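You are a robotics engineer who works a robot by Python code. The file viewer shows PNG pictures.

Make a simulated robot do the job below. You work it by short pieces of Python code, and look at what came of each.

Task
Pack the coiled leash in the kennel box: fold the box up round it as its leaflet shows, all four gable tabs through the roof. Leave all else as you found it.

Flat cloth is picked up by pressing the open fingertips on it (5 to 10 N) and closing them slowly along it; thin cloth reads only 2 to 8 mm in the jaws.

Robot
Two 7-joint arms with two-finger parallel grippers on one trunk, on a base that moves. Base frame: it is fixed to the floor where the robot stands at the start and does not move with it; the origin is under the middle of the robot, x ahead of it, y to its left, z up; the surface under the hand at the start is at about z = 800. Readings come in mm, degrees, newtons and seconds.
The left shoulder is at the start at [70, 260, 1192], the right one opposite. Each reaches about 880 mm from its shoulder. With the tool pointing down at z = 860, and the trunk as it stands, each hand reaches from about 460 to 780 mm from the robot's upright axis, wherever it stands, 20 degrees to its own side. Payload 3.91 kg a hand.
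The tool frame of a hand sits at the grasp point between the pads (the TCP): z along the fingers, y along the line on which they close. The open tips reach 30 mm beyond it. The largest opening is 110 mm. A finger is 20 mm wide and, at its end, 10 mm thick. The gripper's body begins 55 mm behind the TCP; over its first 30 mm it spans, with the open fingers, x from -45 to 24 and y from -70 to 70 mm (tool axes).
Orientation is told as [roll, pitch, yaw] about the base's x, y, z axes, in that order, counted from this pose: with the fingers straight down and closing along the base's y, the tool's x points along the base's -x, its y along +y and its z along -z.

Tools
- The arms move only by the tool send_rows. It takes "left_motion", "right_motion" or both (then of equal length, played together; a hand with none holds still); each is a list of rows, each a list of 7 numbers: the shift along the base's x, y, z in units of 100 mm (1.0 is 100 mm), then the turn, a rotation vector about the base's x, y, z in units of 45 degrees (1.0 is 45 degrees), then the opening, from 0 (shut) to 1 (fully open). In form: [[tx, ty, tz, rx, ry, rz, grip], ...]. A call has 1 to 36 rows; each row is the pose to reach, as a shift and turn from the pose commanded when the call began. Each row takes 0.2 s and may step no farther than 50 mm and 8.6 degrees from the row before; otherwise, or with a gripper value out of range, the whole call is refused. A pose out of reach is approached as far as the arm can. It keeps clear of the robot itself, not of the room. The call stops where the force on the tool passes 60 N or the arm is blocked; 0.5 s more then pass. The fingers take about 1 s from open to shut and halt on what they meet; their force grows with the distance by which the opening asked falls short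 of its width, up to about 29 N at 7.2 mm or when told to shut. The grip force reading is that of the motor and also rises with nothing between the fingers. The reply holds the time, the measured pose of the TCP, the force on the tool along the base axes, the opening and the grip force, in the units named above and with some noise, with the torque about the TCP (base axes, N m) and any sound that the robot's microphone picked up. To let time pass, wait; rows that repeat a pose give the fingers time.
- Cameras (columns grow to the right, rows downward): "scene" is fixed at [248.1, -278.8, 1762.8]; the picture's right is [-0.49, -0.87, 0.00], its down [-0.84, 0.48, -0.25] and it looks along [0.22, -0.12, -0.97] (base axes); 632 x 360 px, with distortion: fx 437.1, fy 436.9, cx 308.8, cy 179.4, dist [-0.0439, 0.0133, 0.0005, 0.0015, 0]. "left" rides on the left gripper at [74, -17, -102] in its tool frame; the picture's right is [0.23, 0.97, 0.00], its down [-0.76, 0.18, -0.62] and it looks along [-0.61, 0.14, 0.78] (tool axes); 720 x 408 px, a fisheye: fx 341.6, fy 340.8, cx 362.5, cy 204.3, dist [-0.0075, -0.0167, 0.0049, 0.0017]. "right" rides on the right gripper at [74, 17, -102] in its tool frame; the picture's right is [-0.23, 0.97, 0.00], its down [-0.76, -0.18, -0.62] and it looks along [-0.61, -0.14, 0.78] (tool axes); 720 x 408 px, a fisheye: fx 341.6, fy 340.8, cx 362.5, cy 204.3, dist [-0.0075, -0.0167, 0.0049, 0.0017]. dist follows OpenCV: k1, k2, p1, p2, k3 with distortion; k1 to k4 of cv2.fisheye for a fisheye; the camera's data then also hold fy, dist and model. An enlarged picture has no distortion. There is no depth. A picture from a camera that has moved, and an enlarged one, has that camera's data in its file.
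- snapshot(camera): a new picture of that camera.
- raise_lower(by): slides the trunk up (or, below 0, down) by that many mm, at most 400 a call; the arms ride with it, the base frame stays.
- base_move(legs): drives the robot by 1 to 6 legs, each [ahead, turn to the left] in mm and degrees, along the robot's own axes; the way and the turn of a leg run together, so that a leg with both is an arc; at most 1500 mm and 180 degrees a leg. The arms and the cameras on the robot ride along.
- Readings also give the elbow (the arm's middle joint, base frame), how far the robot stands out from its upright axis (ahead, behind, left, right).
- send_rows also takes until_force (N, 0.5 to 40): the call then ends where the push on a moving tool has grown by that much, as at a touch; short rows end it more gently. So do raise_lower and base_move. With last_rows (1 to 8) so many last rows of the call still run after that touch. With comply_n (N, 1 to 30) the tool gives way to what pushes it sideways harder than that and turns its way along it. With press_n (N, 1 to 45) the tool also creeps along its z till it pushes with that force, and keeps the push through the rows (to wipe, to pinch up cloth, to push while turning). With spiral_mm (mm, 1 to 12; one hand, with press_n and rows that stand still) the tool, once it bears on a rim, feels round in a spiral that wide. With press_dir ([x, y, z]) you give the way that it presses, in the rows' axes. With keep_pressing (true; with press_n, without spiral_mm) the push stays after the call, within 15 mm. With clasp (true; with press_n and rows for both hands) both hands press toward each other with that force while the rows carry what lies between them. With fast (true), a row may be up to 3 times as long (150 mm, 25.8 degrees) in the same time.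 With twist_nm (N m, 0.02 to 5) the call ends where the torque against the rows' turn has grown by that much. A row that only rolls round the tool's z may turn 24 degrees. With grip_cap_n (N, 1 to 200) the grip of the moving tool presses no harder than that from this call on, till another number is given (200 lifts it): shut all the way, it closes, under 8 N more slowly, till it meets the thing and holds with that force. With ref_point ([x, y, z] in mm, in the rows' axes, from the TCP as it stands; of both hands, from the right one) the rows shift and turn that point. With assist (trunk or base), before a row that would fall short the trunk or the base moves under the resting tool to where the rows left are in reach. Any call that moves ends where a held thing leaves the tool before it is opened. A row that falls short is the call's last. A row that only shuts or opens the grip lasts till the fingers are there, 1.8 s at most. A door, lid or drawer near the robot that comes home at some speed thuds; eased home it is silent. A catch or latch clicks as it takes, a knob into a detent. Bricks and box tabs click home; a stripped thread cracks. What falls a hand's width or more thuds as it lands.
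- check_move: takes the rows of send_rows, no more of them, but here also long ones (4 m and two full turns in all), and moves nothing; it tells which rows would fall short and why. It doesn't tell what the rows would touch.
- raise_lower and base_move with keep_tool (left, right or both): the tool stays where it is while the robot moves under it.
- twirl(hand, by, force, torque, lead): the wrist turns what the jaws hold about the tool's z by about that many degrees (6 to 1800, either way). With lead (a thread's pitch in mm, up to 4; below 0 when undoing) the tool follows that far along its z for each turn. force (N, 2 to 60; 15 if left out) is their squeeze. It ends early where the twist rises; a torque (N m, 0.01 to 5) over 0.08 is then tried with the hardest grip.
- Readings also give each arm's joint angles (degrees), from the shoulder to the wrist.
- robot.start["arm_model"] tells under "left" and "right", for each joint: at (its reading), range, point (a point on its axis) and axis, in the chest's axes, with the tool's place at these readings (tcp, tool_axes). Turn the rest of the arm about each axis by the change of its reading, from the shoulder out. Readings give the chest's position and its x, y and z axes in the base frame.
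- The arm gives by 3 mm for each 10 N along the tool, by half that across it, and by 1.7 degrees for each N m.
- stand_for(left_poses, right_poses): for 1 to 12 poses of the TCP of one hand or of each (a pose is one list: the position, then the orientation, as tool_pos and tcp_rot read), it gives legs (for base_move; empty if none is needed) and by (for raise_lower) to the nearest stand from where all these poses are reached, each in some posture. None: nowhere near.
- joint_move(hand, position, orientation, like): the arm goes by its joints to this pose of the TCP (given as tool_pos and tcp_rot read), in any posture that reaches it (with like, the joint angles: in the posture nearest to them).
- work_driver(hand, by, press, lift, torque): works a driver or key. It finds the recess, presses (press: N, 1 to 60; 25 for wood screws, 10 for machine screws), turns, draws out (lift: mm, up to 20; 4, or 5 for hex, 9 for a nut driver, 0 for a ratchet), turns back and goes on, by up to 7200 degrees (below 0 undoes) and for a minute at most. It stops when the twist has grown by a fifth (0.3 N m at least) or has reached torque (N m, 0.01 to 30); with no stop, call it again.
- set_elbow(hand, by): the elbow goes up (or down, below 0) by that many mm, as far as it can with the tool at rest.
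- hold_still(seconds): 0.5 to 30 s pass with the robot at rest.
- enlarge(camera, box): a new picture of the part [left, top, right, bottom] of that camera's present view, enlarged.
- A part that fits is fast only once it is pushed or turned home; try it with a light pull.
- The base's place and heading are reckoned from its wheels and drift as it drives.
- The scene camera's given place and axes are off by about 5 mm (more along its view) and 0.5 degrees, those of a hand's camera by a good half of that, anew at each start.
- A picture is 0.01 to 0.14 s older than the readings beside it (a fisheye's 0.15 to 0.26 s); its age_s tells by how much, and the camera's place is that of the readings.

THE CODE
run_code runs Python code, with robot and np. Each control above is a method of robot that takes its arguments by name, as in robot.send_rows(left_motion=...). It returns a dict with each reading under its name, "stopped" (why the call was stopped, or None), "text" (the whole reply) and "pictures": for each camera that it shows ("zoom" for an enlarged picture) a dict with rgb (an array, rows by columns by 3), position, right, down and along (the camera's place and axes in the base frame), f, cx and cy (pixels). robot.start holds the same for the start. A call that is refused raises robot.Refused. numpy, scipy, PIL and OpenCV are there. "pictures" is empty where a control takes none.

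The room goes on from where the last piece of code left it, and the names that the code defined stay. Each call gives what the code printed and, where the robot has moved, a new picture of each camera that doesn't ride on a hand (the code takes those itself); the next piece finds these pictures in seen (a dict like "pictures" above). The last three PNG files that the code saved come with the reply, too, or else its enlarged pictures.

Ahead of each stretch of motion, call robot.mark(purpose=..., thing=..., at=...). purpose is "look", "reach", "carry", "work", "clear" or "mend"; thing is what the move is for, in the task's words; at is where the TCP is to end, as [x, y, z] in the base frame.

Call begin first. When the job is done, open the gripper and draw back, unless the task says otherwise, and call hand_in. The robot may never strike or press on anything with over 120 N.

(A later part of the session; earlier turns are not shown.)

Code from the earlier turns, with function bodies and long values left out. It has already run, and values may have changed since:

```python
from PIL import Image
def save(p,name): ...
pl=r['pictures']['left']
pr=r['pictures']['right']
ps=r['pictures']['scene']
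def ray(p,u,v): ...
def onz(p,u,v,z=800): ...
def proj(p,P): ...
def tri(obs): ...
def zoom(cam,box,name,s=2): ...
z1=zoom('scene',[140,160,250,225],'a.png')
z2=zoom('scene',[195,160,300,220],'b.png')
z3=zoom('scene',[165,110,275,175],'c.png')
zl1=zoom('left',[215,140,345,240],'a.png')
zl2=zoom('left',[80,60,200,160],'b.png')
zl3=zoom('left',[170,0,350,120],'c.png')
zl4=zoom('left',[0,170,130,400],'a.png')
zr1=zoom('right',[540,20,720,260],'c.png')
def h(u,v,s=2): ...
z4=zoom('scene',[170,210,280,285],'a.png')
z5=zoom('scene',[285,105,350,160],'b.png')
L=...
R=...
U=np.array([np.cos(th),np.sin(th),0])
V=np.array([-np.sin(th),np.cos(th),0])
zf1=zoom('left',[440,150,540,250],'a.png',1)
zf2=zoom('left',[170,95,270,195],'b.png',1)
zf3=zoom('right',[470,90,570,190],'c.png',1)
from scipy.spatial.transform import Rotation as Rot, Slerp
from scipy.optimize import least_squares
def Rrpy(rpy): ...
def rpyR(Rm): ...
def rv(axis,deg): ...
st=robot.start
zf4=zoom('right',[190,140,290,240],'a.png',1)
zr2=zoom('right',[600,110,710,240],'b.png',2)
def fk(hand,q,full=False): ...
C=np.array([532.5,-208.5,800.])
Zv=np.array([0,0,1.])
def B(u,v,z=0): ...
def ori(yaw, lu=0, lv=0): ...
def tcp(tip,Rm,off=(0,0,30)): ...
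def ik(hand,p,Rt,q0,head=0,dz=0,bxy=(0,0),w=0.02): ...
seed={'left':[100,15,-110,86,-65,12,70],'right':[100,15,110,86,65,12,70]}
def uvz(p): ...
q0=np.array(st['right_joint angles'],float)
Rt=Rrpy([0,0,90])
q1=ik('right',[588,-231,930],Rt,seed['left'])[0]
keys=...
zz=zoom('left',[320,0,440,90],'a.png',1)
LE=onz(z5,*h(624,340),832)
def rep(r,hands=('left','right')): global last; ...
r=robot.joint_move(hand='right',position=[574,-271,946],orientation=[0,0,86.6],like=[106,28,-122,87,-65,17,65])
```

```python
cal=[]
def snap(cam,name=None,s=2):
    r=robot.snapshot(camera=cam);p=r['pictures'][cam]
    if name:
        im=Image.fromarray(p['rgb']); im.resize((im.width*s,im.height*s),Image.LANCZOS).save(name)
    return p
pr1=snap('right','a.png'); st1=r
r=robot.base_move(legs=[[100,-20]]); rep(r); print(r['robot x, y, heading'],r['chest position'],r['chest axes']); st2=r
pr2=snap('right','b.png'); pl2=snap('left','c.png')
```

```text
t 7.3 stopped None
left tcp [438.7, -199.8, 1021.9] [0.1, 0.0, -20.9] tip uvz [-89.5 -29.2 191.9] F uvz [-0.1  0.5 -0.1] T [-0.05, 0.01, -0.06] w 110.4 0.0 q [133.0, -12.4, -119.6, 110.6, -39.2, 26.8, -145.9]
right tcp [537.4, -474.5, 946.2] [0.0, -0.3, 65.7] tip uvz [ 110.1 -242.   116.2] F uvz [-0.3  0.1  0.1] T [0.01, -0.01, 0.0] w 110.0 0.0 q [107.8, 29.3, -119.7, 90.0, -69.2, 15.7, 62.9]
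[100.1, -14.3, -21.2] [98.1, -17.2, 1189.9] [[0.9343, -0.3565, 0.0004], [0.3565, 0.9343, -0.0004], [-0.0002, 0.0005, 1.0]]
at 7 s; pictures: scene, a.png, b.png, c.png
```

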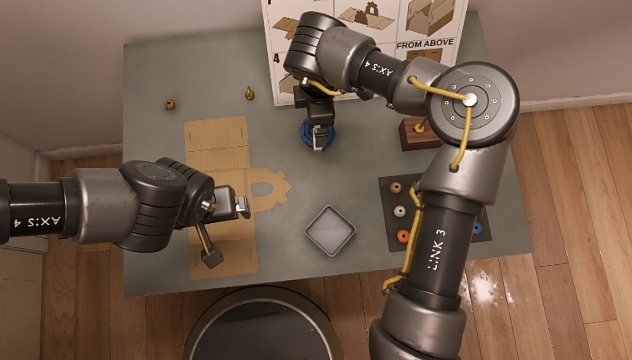

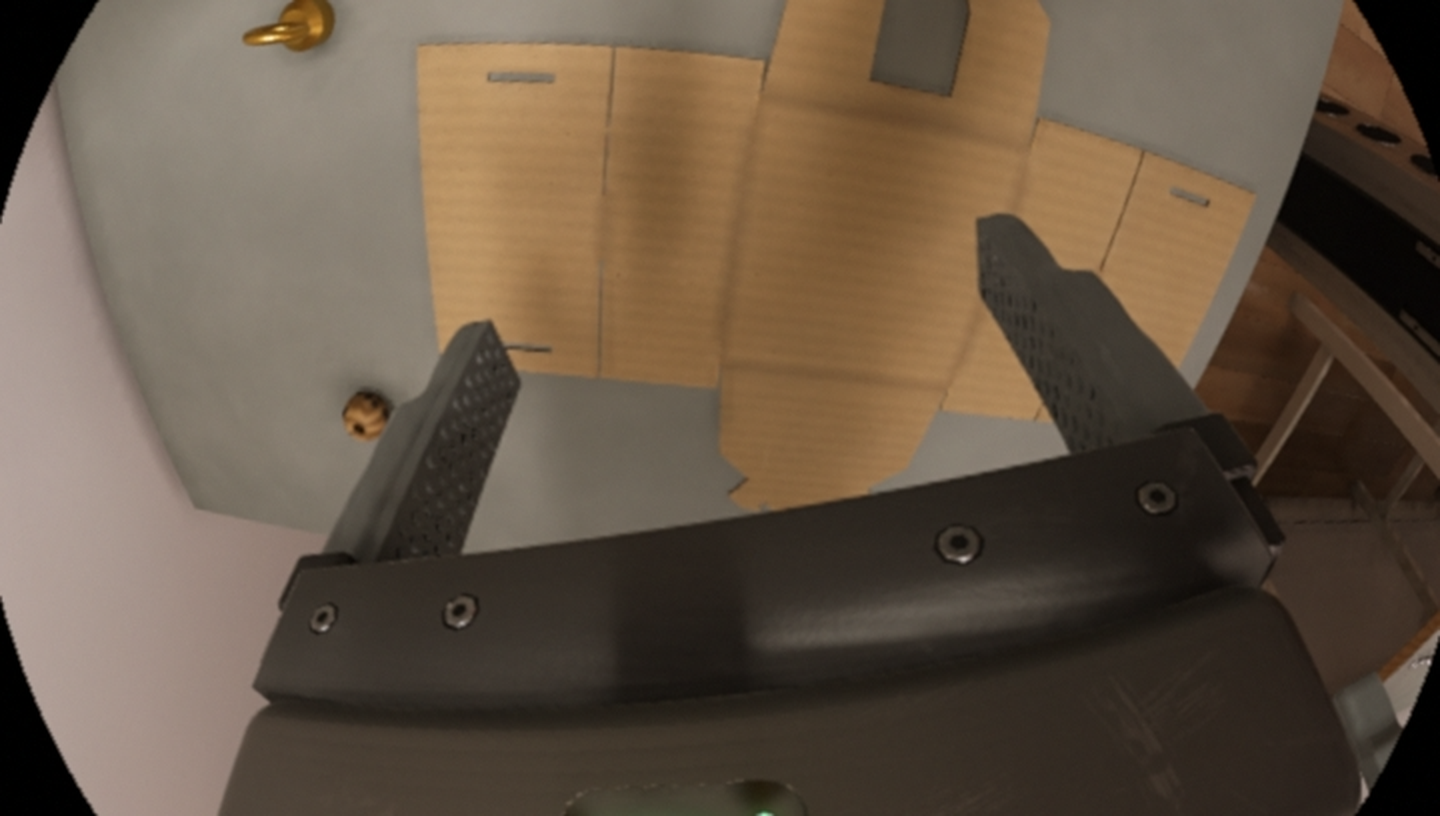

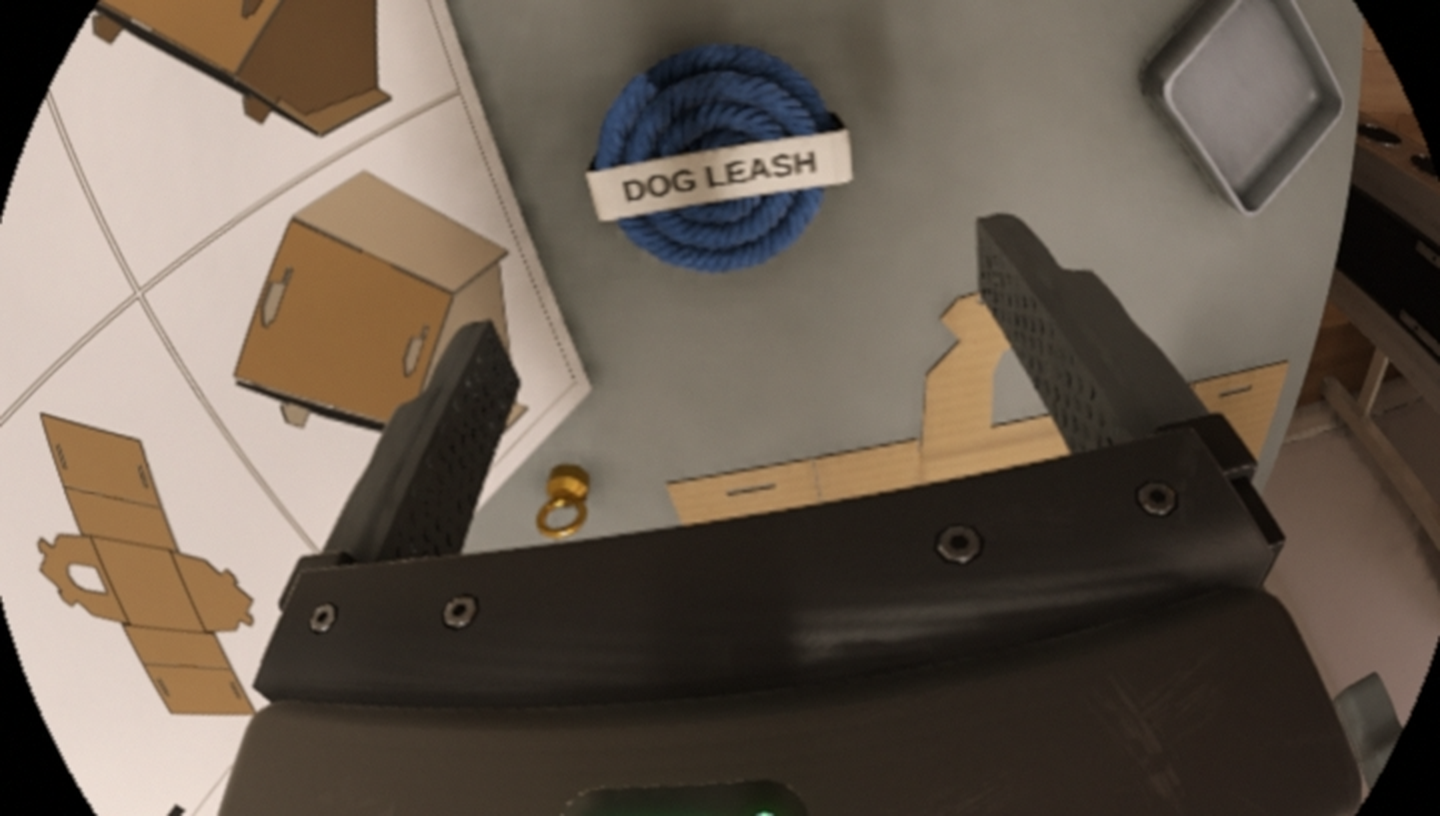

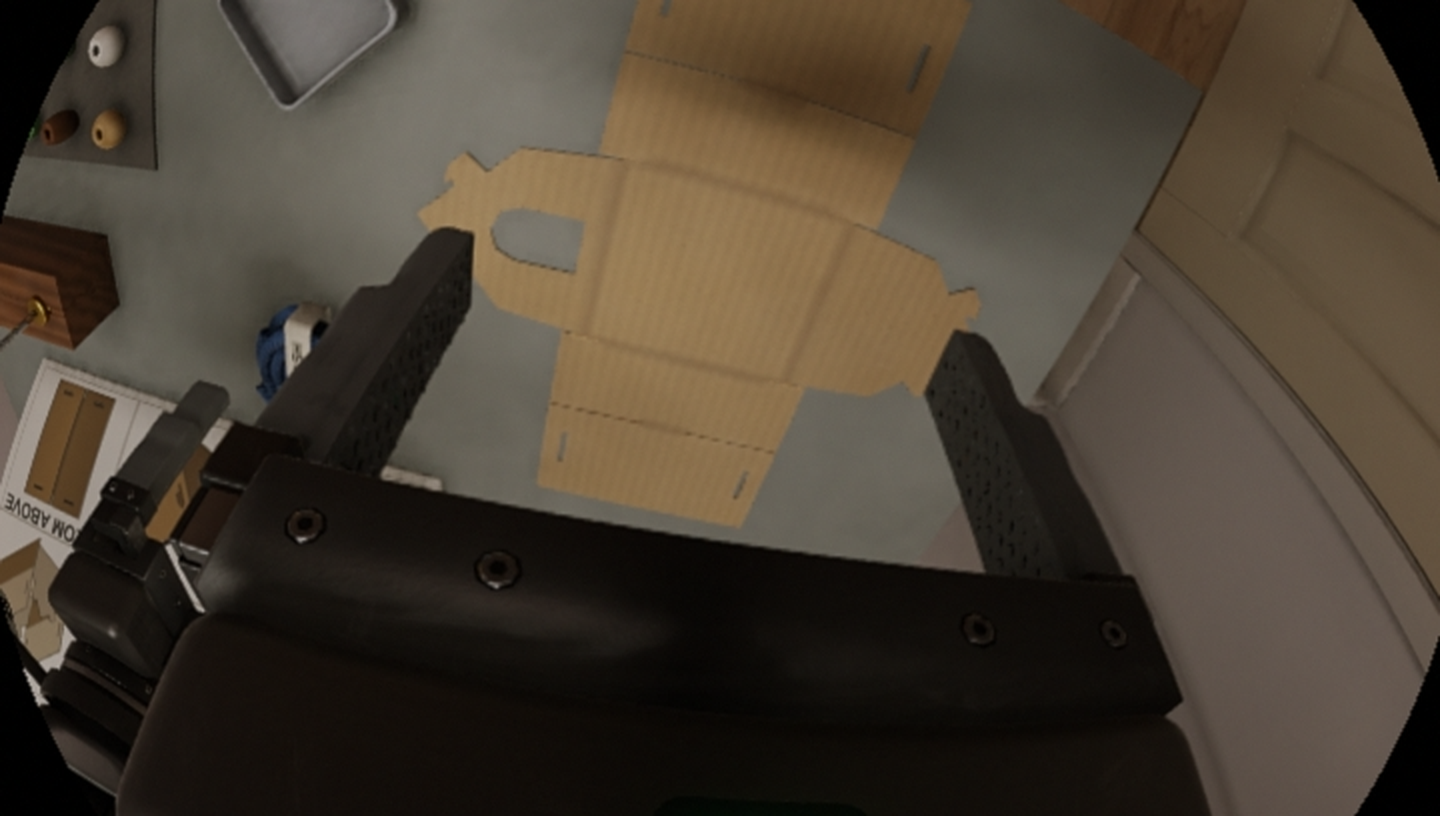

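```python
M={}
for sd,sg in (('L',1),('R',-1)):
    for nf,su in (('N',-1),('F',1)):
        M[f'{sd}base{nf}{sd}']=(su*53.45,sg*60.3);M[f'{sd}sh{nf}']=(su*47.9,sg*111.45);M[f'{sd}wall{nf}{sd}']=(su*54.2,sg*72.7)
        for i,(a,b) in enumerate([(31.2,127.5),(39.85,140.5),(31.3,149.1),(22.1,150.3),(20.9,149.1),(23.2,146.7),(20.5,144.1)]): M[f'{sd}tab{nf}{i}']=(su*a,sg*b)
        M[f'{nf}roof{sd}']=(su*182.05,sg*72.7);M[f'{nf}cut{sd}']=(su*107.2,sg*72.7);M[f'{nf}cut{sd}1']=(su*107.2,sg*14.4)
    M[sd+'apex']=(0,sg*163.95)
M['RdoorN']=(-15.75,-71.65);M['RdoorF']=(15.75,-71.65);M['RdoorT']=(0,-121.2)
OBS=[]
def addobs(cam,pic,state,pts,epoch,sig,s=2):
    T=None if cam=='scene' else (np.array(state[cam+'_tool_pos'],float),Rrpy(state[cam+'_tcp_rot']))
    OBS.append(dict(cam=cam,pic=pic,T=T,X=np.array([M[k] for k in pts]),d=np.array([ray(pic,*h(*pts[k],s))[1] for k in pts]),ep=epoch,sig=sig))
addobs('scene',z1,None,{'L'+k:v[0] for k,v in L.items()},0,.0004);addobs('scene',z2,None,{'R'+k:v[0] for k,v in R.items()},0,.0004)
addobs('scene',z3,None,{'FroofL':(241,130),'FroofR':(919,63),'FcutL':(255,461),'FcutR':(945,391)},0,.0004)
addobs('scene',z4,None,{'NroofL':(306,664),'NroofR':(950,595),'NcutL':(295,332),'NcutR':(923,265)},0,.0004)
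addobs('left',zl1,st,{'L'+k:v[1] for k,v in L.items()},0,.008);addobs('left',zl2,st,{'R'+k:v[1] for k,v in R.items()},0,.008)
addobs('left',zl3,st,{'NroofR':(352,123),'NroofL':(1336,871),'NcutR':(187,673),'NcutL':(1089,1251)},0,.005)
addobs('right',zr1,st,{'NroofR':(1071,757),'NroofL':(1412,858),'NcutR':(861,1005),'NcutL':(1153,1070)},0,.004)
addobs('right',zr2,st,{'LshN':(1033,790),'Lapex':(987,1016),'LshF':(570,1141),'LwallFL':(399,1137),'RwallNR':(215,594)},0,.004)
addobs('right',pr1,st1,{'FroofR':(418,45),'FcutR':(613,47),'FcutL':(599,378),'RdoorF':(871,81),'RdoorN':(951,97),'NcutR':(1143,152),'NroofR':(1254,193),'RwallNR':(1039,118),'LshN':(908,469),'LshF':(720,452),'LtabF1':(728,495),'NcutL':(1036,421)},0,.004)
addobs('right',pr2,st2,{'FroofR':(667,484),'NroofR':(1288,362),'RshF':(925,378),'RtabF1':(941,320),'FcutR':(814,461)},1,.003)
addobs('left',pl2,st2,{'FroofR':(538,485),'FroofL':(741,527),'FcutR':(551,404),'FcutL':(775,452),'NcutR':(625,52),'NcutL':(916,138),'Rapex':(418,215),'RtabN1':(466,152),'RshN':(523,148),'LshN':(935,260),'LtabN1':(975,289),'LshF':(868,396),'RdoorN':(584,222),'RdoorF':(576,273)},1,.004)
FO=[('left',zf1,(250,138),(1,1)),('left',zf1,(142,340),(-1,1)),('left',zf2,(503,218),(1,-1)),('left',zf2,(505,444),(-1,-1)),('right',zf3,(123,226),(1,1)),('right',zf3,(121,447),(-1,1)),('right',zf4,(422,171),(1,-1)),('right',zf4,(533,381),(-1,-1))]
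MOUNT={'left':np.array([74,-17,-102.]),'right':np.array([74,17,-102.])}
def unpack(x): return dict(left=x[0:6],right=x[6:12],scene=x[12:18]),[x[18:21],x[21:24]],x[24],x[25],x[26:29]
def resid(x,verb=False):
    E,PB,zb_,sc,fg=unpack(x);out=[]
    for o in OBS:
        e=E[o['cam']];Rt=np.eye(3) if o['T'] is None else o['T'][1]
        org=np.array(o['pic']['position'])+Rt@e[:3];dR=Rot.from_rotvec(Rt@np.radians(e[3:])).as_matrix()
        pb=PB[o['ep']];X=np.c_[o['X']*sc,np.zeros(len(o['X']))]@rv(Zv,pb[2]).T+[pb[0],pb[1],zb_]
        dd=X-org;dd/=np.linalg.norm(dd,axis=1)[:,None];er=dd-o['d']@dR.T;out.append(er.ravel()/o['sig'])
        if verb: print(o['cam'],o['ep'],'mm',np.round(np.sqrt(np.mean(np.sum(er**2,1)*np.sum((X-org)**2,1))),2))
    for cam,pic,uv,(sx,sy) in FO:
        e=E[cam];Rt=Rrpy(st[cam+'_tcp_rot']);d=Rot.from_rotvec(np.radians(e[3:])).as_matrix()@Rt.T@ray(pic,*uv)[1]
        dd=np.array([sx*fg[0],sy*fg[1],fg[2]])-(Rt.T@(pic['position']-st[cam+'_tool_pos'])+e[:3]);out.append((dd/np.linalg.norm(dd)-d)/.004)
    out+=[x[0:3]/3,x[3:6]/.3,x[6:9]/3,x[9:12]/.3,x[12:15]/6,x[15:18]/.5,(x[18:21]-x[21:24])/[5,5,.5],(fg-[10,55,30])/.5]
    return np.concatenate(out)
x0=np.r_[np.zeros(18),532,-209,-23.4,532,-209,-23.4,802,1.0,10,55,30]
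sol=least_squares(resid,x0);resid(sol.x,True);np.set_printoptions(precision=2);print(unpack(sol.x))
for cam,pic,s_ in (('left',pl,st),('left',pl2,st2),('right',pr,st),('right',pr1,st1),('right',pr2,st2)):
    print(cam,Rrpy(s_[cam+'_tcp_rot']).T@(pic['position']-s_[cam+'_tool_pos']))
```

```text
scene 0 mm 0.14
scene 0 mm 0.14
scene 0 mm 0.11
scene 0 mm 0.29
left 0 mm 1.21
left 0 mm 0.79
left 0 mm 1.21
right 0 mm 0.79
right 0 mm 0.47
right 0 mm 0.8
right 1 mm 1.06
left 1 mm 1.13
({'left': array([ 2.67, -0.52,  2.77, -0.54, -0.11, -0.06]), 'right': array([-1.19, -2.88,  1.94, -0.15,  0.18,  0.01]), 'scene': array([ 1.83, -0.55, -3.53, -0.05,  0.12, -0.2 ])}, [array([ 532.15, -211.05,  -23.62]), array([ 529.15, -215.72,  -24.09])], np.float64(799.6316066243002), np.float64(1.0039661147540124), array([ 9.77, 55.25, 29.84]))
left [  74.08  -15.72 -103.9 ]
left [  75.31  -16.48 -101.93]
right [  73.78   17.32 -102.8 ]
right [  73.17   18.94 -104.09]
right [  73.74   17.48 -102.89]
at 7 s; pictures: none, as the robot has not moved
```

```python
np.set_printoptions(precision=1)
E,PB,ZB,SC,FG=unpack(sol.x)
def setframe(x,y,deg):
    global C,U,V
    C=np.array([x,y,800.]);a=np.radians(deg);U=np.array([np.cos(a),np.sin(a),0]);V=np.array([-np.sin(a),np.cos(a),0])
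setframe(*PB[1])
def fix(pic,cam,state=None):
    state=state or last;p=dict(pic);e=E[cam]
    Rt=np.eye(3) if cam=='scene' else Rrpy(state[cam+'_tcp_rot'])
    pos=np.array(pic['position'])+Rt@e[:3];dR=Rot.from_rotvec(Rt@np.radians(e[3:])).as_matrix()
    if cam=='scene':
        D=rv(Zv,PB[1][2]-PB[0][2]);pos=D@(pos-[*PB[0][:2],0])+[*PB[1][:2],0];dR=D@dR
    p['position']=pos
    for k in ('right','down','along'): p[k]=dR@np.array(pic[k])
    return p
q_=fix(pr2,'right');bb=np.array([uvz(onz(q_,*h(*a),829)) for a in [(587,172),(603,222),(849,128),(852,180)]]);print(bb,bb.mean(0),uvz(onz(fix(z5,'scene'),*h(624,340),829)))
cmd={}
def sync(hand,w=None):
    cmd[hand]=[np.array(last[hand+'_tool_pos'],float),Rrpy(last[hand+'_tcp_rot']),cmd[hand][2] if w is None else w]
sync('left',110);sync('right',110)
def seg(a,b,n,ease=False):
    sl=Slerp([0,1],Rot.from_matrix([a[1],b[1]]));out=[]
    for k in range(1,n+1):
        s=k/n
        if ease: s=0.5*s+0.5*(3*s*s-2*s**3)
        out.append([a[0]+(b[0]-a[0])*s,sl(s).as_matrix(),a[2]+(b[2]-a[2])*s])
    return out
def PP(u,v,z,yaw,w,lu=0,lv=0,off=(0,0,30)):
    Rm=ori(yaw,lu,lv);return [tcp(B(u,v,z),Rm,off),Rm,w]
def torows(hand,path):
    p0,Rc,_=cmd[hand];rows=[];prev=np.zeros(3)
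    for p,Rm,w in path:
        r_=Rot.from_matrix(Rm@Rc.T).as_rotvec();n=np.linalg.norm(r_)
        if n>1e-6:
            alt=r_*(1-2*np.pi/n)
            if np.linalg.norm(alt-prev)<np.linalg.norm(r_-prev): r_=alt
        prev=r_;rows.append([float(x) for x in (*((p-p0)/100),*(np.degrees(r_)/45),np.clip(w/110,0,1))])
    return rows
def chk(left=None,right=None):
    a={hd+'_motion':torows(hd,p) for hd,p in (('left',left),('right',right)) if p}
    t=robot.check_move(**a)['text'];print('check:',t);return 'short' not in t
def go(left=None,right=None,**kw):
    ps_={hd:p for hd,p in (('left',left),('right',right)) if p}
    r=robot.send_rows(**{hd+'_motion':torows(hd,p) for hd,p in ps_.items()},**kw);rep(r,tuple(ps_))
    for hd,p in ps_.items():
        cmd[hd]=list(p[-1])
        if r['stopped'] or 'press_n' in kw: sync(hd)
        else: print('  err',hd,np.array(r[hd+'_tool_pos'])-p[-1][0],np.degrees(Rot.from_matrix(Rrpy(r[hd+'_tcp_rot'])@p[-1][1].T).as_rotvec()))
    return r
lu_,lv_=bb.mean(0)[:2]
l0=uvz(cmd['left'][0]-[0,0,30]);y0=last['left_tcp_rot'][2]-PB[1][2]
def lpath(k,n=33):
    s=k/n;a=min(1,s*2.2);a=1-(1-a)**2
    return PP(l0[0]*(1-a),l0[1]+(141-l0[1])*a+25*np.sin(np.pi*s),l0[2]+(30-l0[2])*(3*s*s-2*s**3),y0+(270-y0)*s,110-18*s)
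LP=[lpath(k) for k in range(1,34)]
m=PP(lu_,lv_,50,90,100);g=PP(lu_,lv_,5,90,98)
RP=seg(cmd['right'],m,3)+seg(m,g,4)+[[g[0],g[1],w] for w in (90,70,60,60)]
if chk(LP[:11],RP):
    robot.mark(purpose='reach',thing='coiled leash',at=[float(x) for x in g[0]])
    r=go(LP[:11],RP,grip_cap_n=15)
    snap('right','a.png',1)
```

```text
[[ 159.1 -246.8   29. ]
 [ 159.6 -227.6   29. ]
 [  71.8 -241.6   29. ]
 [  73.7 -223.2   29. ]] [ 116.1 -234.8   29. ] [ 114.6 -233.1   29. ]
check: every row is in reach
t 10.2 stopped None
left tcp [584.4, -76.5, 978.5] [-0.1, 0.3, 68.2] tip uvz [ -6.3 149.5 148.5] F uvz [ 0.1  0.1 -0.5] T [0.0, 0.0, -0.01] w 103.8 0.0 q [120.3, 12.1, -125.4, 112.2, -53.1, 17.3, -84.3]
right tcp [538.9, -476.8, 834.0] [0.0, 0.1, 65.8] tip uvz [ 115.5 -234.4    4. ] F uvz [0.2 0.4 0.6] T [0.02, -0.04, 0.01] w 87.6 13.2 q [95.7, 27.1, -122.8, 83.6, -60.6, 8.2, 60.5]
  > left joints allow a turn about the tool's z of: [90.0, -260.0]
  > right joints allow a turn about the tool's z of: [120.0, -240.0]
  err left [-0.6 -1.2 -1.4] [-0.3  0.   0.2]
  err right [-0.3  0.6 -1. ] [-0.1  0.  -0.1]
at 10 s; pictures: scene, a.png
```

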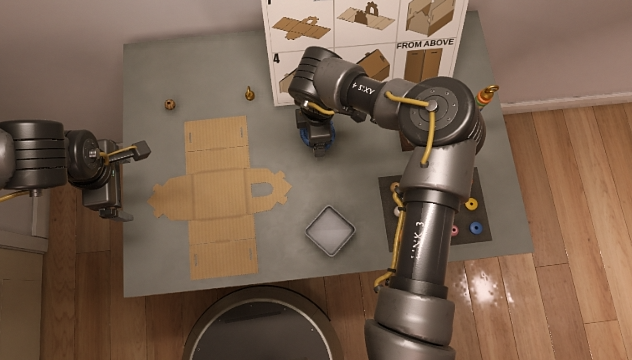

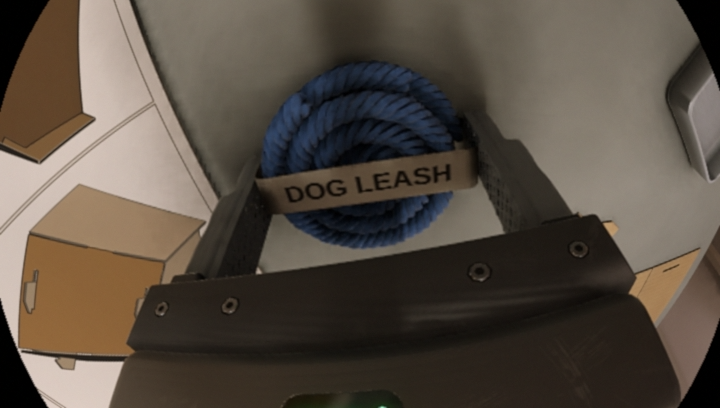

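```python
def ss(s): s=np.clip(s,0,1); return 3*s*s-2*s**3
RP=[]
for k in range(1,23):
    s=k/22;a=ss((s-0.05)/0.82)
    RP.append(PP(lu_*(1-a),lv_+(1-lv_)*a,5+1.7*s+35*ss(s/0.25)*ss((1-s)/0.35),90,60))
if chk(LP[11:],RP):
    robot.mark(purpose='carry',thing='coiled leash',at=[float(x) for x in RP[-1][0]])
    r=go(LP[11:],RP)
    pr3=snap('right','a.png');pl3=snap('left','b.png');st3=r
```

```text
check: every row is in reach
t 15.0 stopped None
left tcp [587.2, -87.7, 859.8] [-0.1, -0.1, -114.1] tip uvz [  0.7 140.5  29.8] F uvz [ 0.  -0.8  0.4] T [0.0, -0.01, -0.03] w 92.1 0.0 q [96.1, 13.7, -113.6, 103.3, -66.9, 0.9, 85.3]
right tcp [529.9, -214.8, 836.2] [0.0, 0.1, 65.7] tip uvz [0.3 1.1 6.2] F uvz [-1.5 -0.3 -0.6] T [0.01, -0.04, 0.01] w 87.6 13.8 q [92.9, 1.8, -113.5, 94.7, -66.6, 1.0, 95.9]
  > left joints allow a turn about the tool's z of: [260.0, -90.0]
  > right joints allow a turn about the tool's z of: [80.0, -280.0]
  err left [ 0.5 -0.7 -0.2] [-0.1  0.1 -0. ]
  err right [ 0.3  0.  -0.5] [-0.1  0.  -0.2]
at 15 s; pictures: scene, a.png, b.png
```

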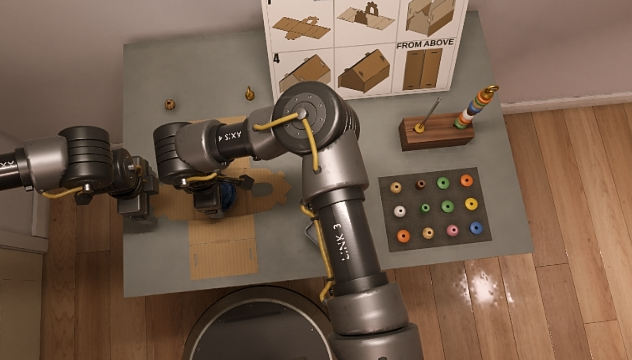

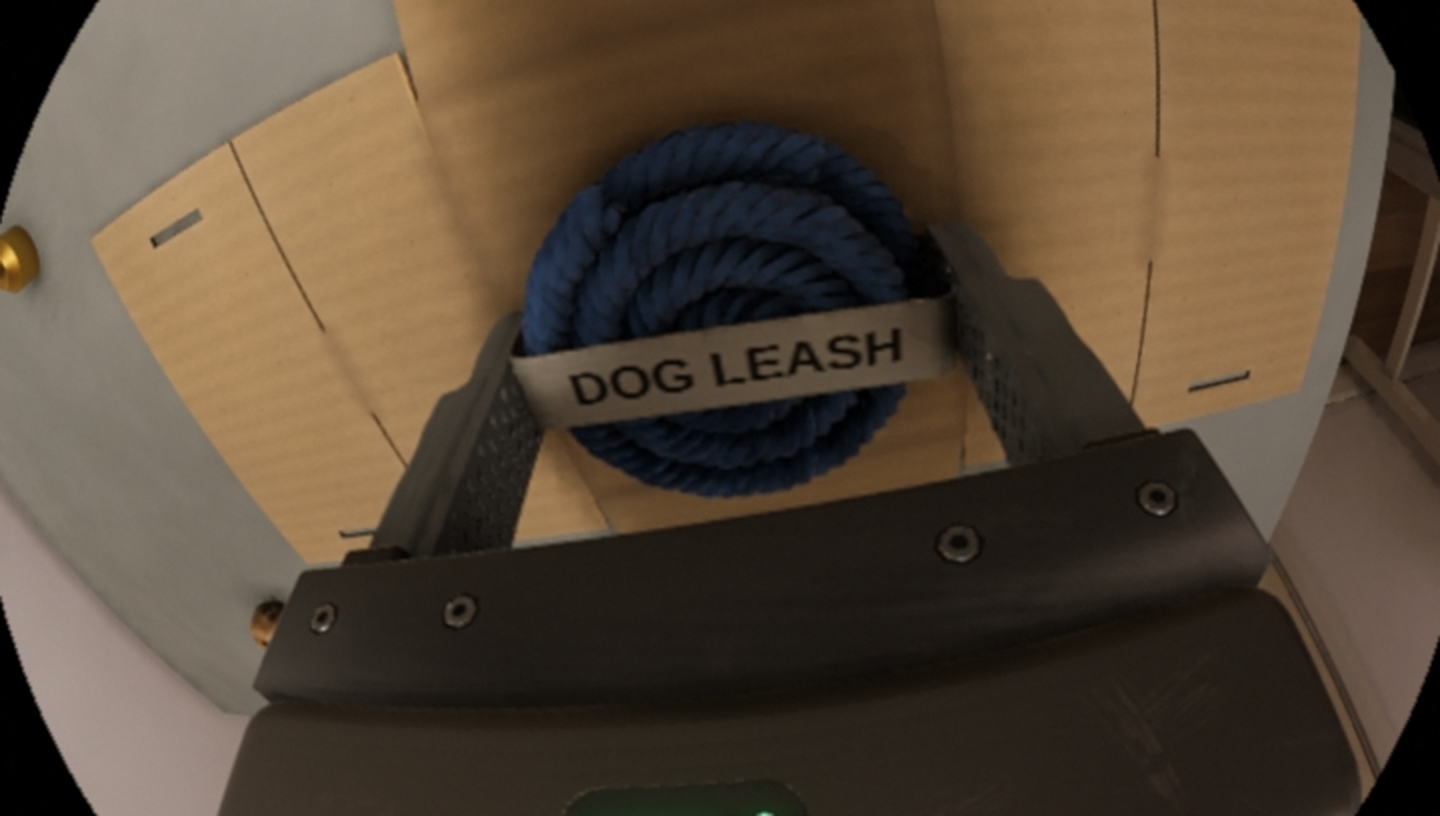

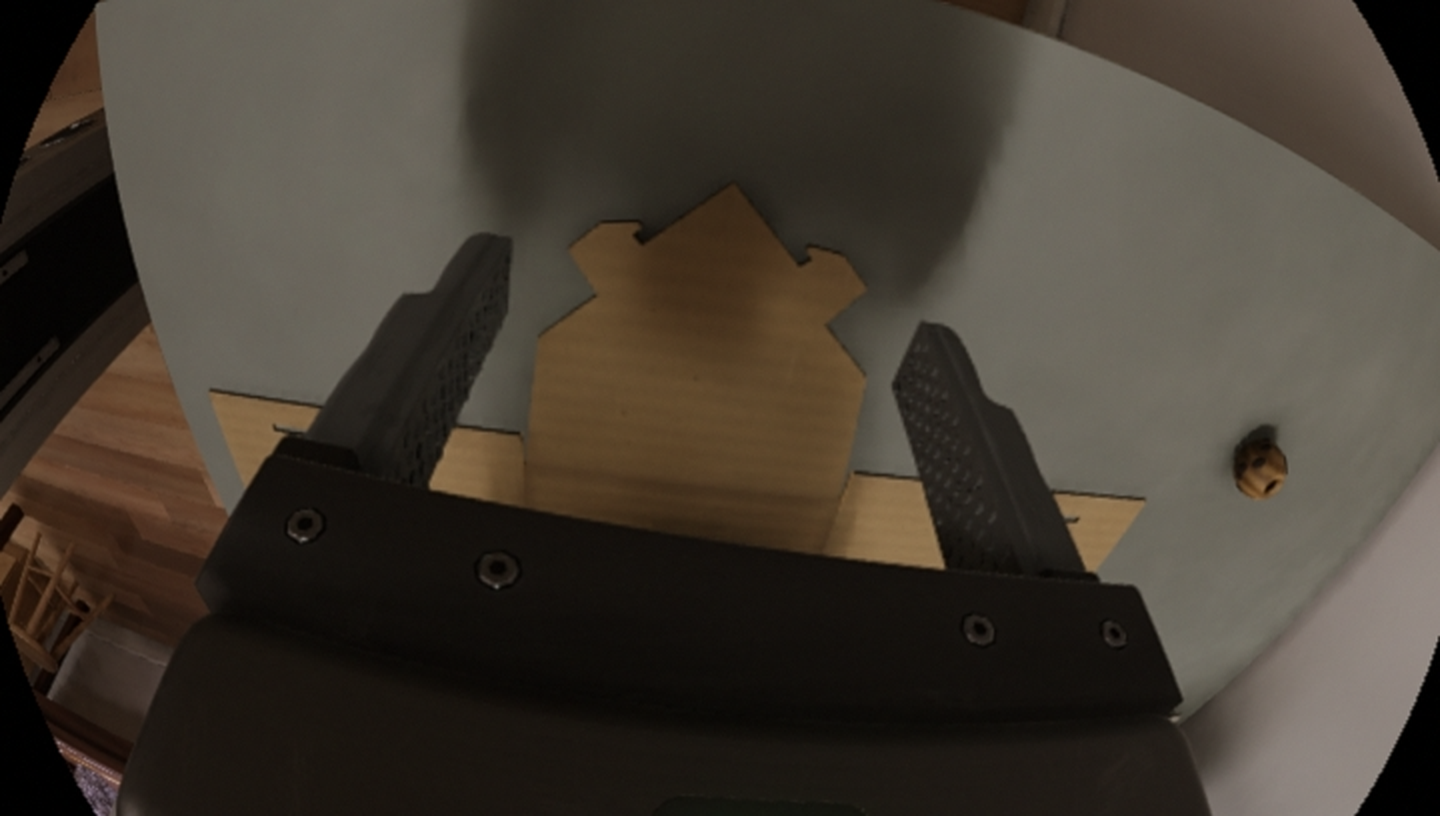

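```python
def pnp(pic,pts,s=2,sc=None):
    sc=sc or SC
    X=np.array([M[k] for k in pts])*sc;D=np.array([ray(pic,*h(*pts[k],s))[1] for k in pts])
    def f(x):
        Y=np.c_[X,np.zeros(len(X))]@rv(Zv,x[3]).T+x[:3];W=np.array([B(*y) for y in Y])-pic['position'];n=np.linalg.norm(W,axis=1)[:,None]
        return ((W/n-D)*150).ravel()
    s_=least_squares(f,np.zeros(4));return np.round(s_.x,2).tolist(),round(float(np.sqrt(np.mean(s_.fun**2)*3)),2)
ptsR={'FroofR':(92,240),'FcutR':(230,141),'RwallFR':(398,54),'FcutR1':(323,331),'FcutL1':(373,414),'NcutR1':(1158,156),'NcutL1':(1150,263),'NroofL':(1301,392)}
ptsL={'Lapex':(735,184),'LtabN1':(569,249),'LtabF1':(867,290),'LtabN0':(596,296),'LtabF0':(826,325),'LshN':(538,338),'LshF':(866,378),'NroofL':(209,391),'FroofL':(1146,499),'LwallNL':(520,434),'LwallFL':(856,473)}
a=pnp(fix(pr3,'right'),ptsR);b=pnp(fix(pl3,'left'),ptsL);print(a,b)
if np.hypot(*a[0][:2])<3:
    c=cmd['right'];RP=[[c[0],c[1],100]]*2
    for k in range(1,15):
        s=k/14;aa=ss((s-0.2)/0.8)
        RP.append(PP(0,1-142*aa,6.7+40*ss(s/0.35)-22*ss((s-0.6)/0.4),90,100-8*ss((s-.5)*2)))
    if chk(None,RP):
        robot.mark(purpose='reach',thing='door gable of the kennel box',at=[float(x) for x in RP[-1][0]])
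        r=go(None,RP);pr4=snap('right','a.png');st4=r
```

```text
([1.74, 0.98, -0.3, -0.05], 0.36) ([10.9, -2.53, -0.3, 4.51], 0.43)
check: every row is in reach
t 19.0 stopped None
right tcp [469.7, -343.6, 853.8] [0.1, 0.0, 65.8] tip uvz [  -2.1 -141.    23.8] F uvz [ 0.3 -0.1  0.1] T [0.0, -0.02, 0.0] w 91.6 0.0 q [95.9, 23.2, -115.3, 111.0, -66.6, -2.9, 89.2]
  > right joints allow a turn about the tool's z of: [80.0, -260.0]
  err right [-1.9  0.8 -0.9] [ 0.   0.1 -0.1]
at 19 s; pictures: scene, a.png
```

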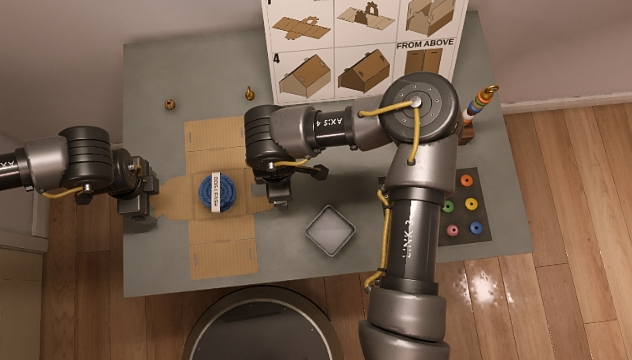

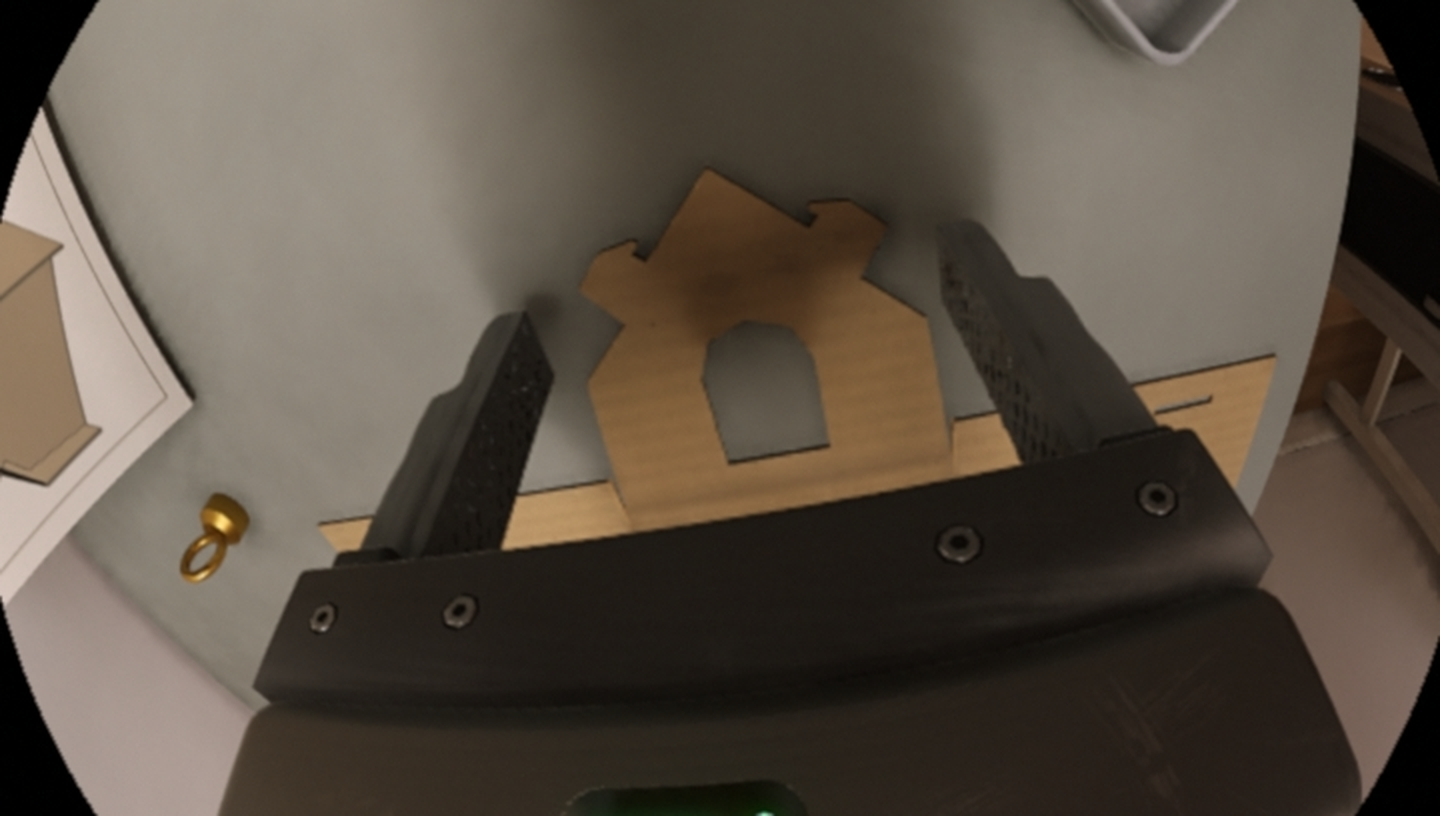

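```python
import time
r=robot.snapshot(camera='left');print(r.keys());print(r['text'])
pl4=snap('left','a.png');pr4=snap('right','b.png');print(pl4['age_s'],pr4['age_s'],pl4['position'],pl3['position'])
```

```text
dict_keys(['stopped', 'text', 'taken', 'pictures'])
taken
0.241 0.205 [601.5 -13.  962.3] [600.7 -12.5 962.7]
at 19 s; pictures: a.png, b.png
```

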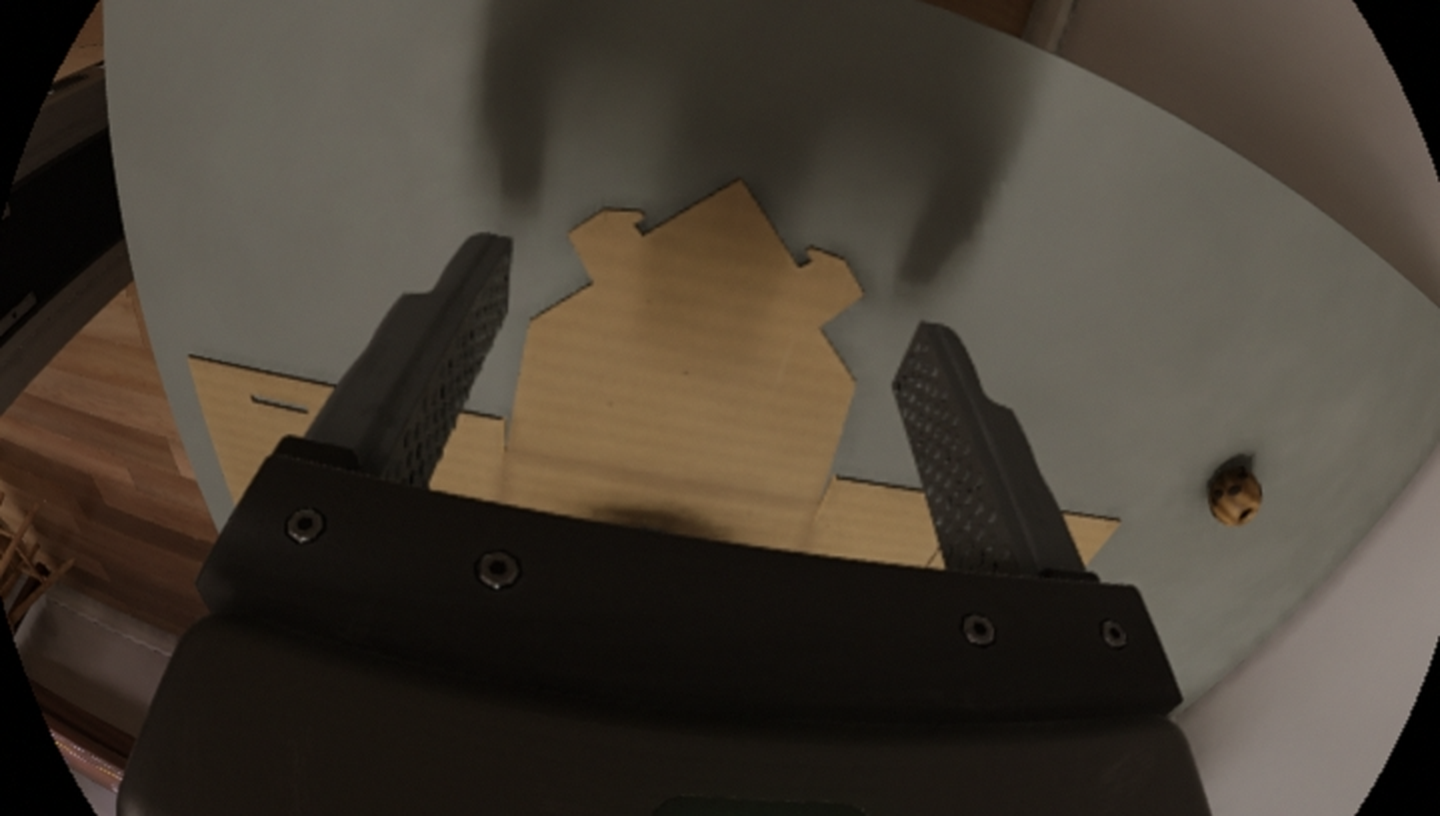

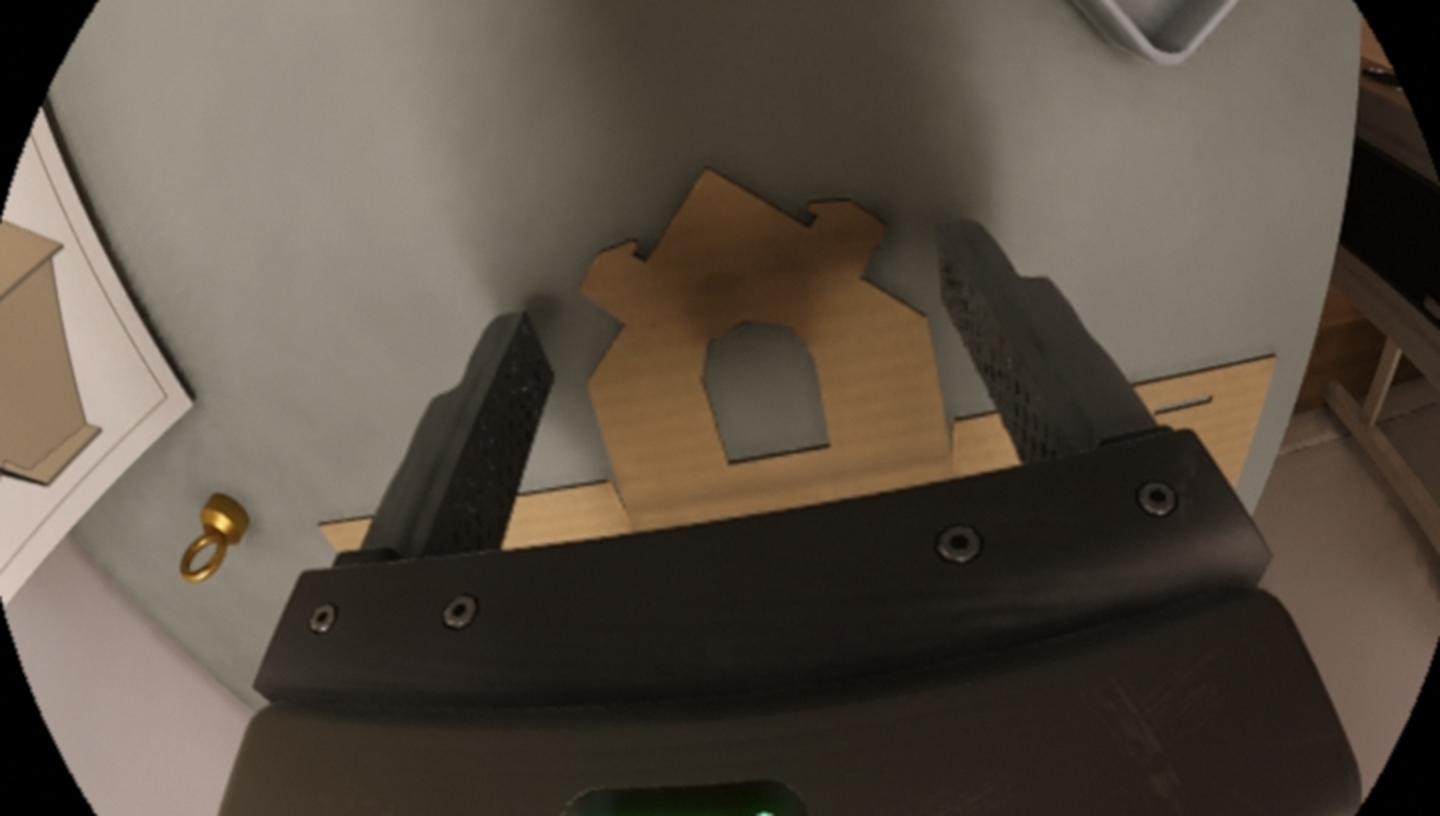

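```python
CAMR={}
for cam,lst in (('left',[(pl,st),(pl2,st2),(pl3,st3),(pl4,st4)]),('right',[(pr,st),(pr1,st1),(pr2,st2),(pr3,st3),(pr4,st4)])):
    CAMR[cam]=Rot.from_matrix([Rrpy(s_[cam+'_tcp_rot']).T@np.c_[p['right'],p['down'],p['along']] for p,s_ in lst]).mean().as_matrix()
def fixc(pic,cam,ref=None):
    # camera data in the frame of that hand's commanded pose
    ref=ref or pic;p=dict(pic);e=E[cam];pc,Rc,_=cmd[cam]
    p['position']=pc+Rc@(MOUNT[cam]+e[:3])
    dR=Rc@Rot.from_rotvec(np.radians(e[3:])).as_matrix()@CAMR[cam]@np.c_[ref['right'],ref['down'],ref['along']].T
    for k in ('right','down','along'): p[k]=dR@np.array(pic[k])
    return p
ptsL={'Lapex':(740,181),'LtabN1':(568,237),'LtabF1':(863,294),'LtabN0':(592,285),'LtabF0':(820,328),'LshN':(530,322),'LshF':(855,382),'NroofL':(189,356),'FroofL':(1120,521),'LwallNL':(502,419),'LwallFL':(837,479)}
ptsR={'Rapex':(707,169),'RtabF1':(579,290),'RtabN1':(887,227),'RtabF0':(624,326),'RtabN0':(862,278),'RshF':(588,384),'RshN':(927,319),'FroofR':(318,524),'NroofR':(1277,355),'RwallFR':(607,483),'RwallNR':(955,421),'RdoorF':(729,465),'RdoorN':(830,447)}
oL=pnp(fixc(pl4,'left'),ptsL);oR=pnp(fixc(pr4,'right'),ptsR);print(oL,oR)
print(pnp(fix(pl4,'left'),ptsL),pnp(fix(pr4,'right'),ptsR))
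def offat(o,u,v): return rv(Zv,o[0][3])@np.array([u,v,0.])+o[0][:3]
print(offat(oL,0,141),offat(oR,0,-141))
def gab(hand,a,r=80.6,w=60,lean=None,o=(0,0,0)):
    sg=1 if hand=='left' else -1
    lean=28*ss((a-25)/85) if lean is None else lean
    return PP(o[0],o[1]+sg*(60.4+r*np.cos(np.radians(a))),o[2]+r*np.sin(np.radians(a)),270 if sg>0 else 90,w,0,sg*lean,off=(0,0,29.3))
angs=np.arange(0,126,5.)
chk([gab('left',a) for a in angs],[gab('right',a) for a in angs])
```

```text
([0.48, -1.57, -1.19, 0.09], 0.54) ([1.47, -1.01, 0.29, -0.06], 0.39)
([-0.55, -2.63, -0.37, -0.21], 0.52) ([1.65, 0.43, 1.53, -0.11], 0.39)
[  0.3 139.4  -1.2] [   1.3 -142.     0.3]
check: every row is in reach
at 19 s; pictures: scene
```

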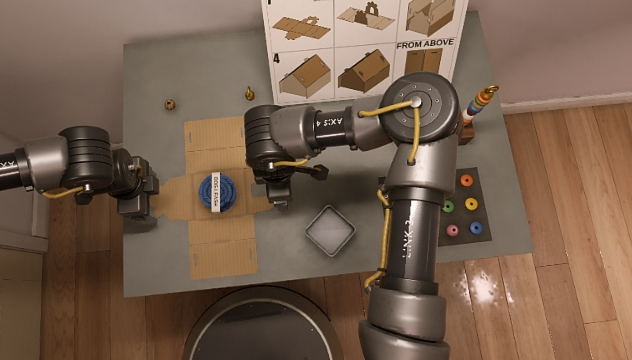

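```python
c_=B(0.9,-1.3);setframe(c_[0],c_[1],PB[1][2])
gl=PP(-0.6,140.7,-3.5,270,88);gr=PP(0.4,-140.7,-2.0,90,88)
def desc(a,b,fr=(.25,.5,.7,.83,.92,.97,1,1,1)): return [[a[0]+(b[0]-a[0])*f,b[1],b[2]] for f in fr]
robot.mark(purpose='reach',thing='both gables of the kennel box',at=[float(x) for x in gr[0]])
r=go(desc(cmd['left'],gl),desc(cmd['right'],gr))
time.sleep(.3)
zoom('left',[230,90,500,230],'a.png',1);zoom('right',[230,90,500,230],'b.png',1)
```

```text
t 20.9 stopped None
left tcp [585.4, -89.0, 829.5] [0.0, 0.0, -113.9] tip uvz [ -1.3 139.9  -0.5] F uvz [-0.3 -0.8  7.3] T [0.06, -0.03, 0.01] w 87.7 0.1 q [92.5, 12.8, -114.9, 100.5, -65.5, -1.9, 83.8]
right tcp [472.1, -343.7, 830.6] [0.1, 0.0, 65.8] tip uvz [  -0.8 -138.8    0.6] F uvz [0.6 2.1 6.1] T [0.03, 0.05, -0.01] w 87.7 0.1 q [93.0, 22.8, -116.2, 108.6, -65.3, -5.1, 87.3]
  > left joints allow a turn about the tool's z of: [260.0, -90.0]
  > right joints allow a turn about the tool's z of: [90.0, -260.0]
  err left [-0.9 -0.4  3. ] [0.  0.  0.2]
  err right [-0.3  2.2  2.6] [ 0.   0.1 -0.1]
at 21 s; pictures: scene, a.png, b.png
```

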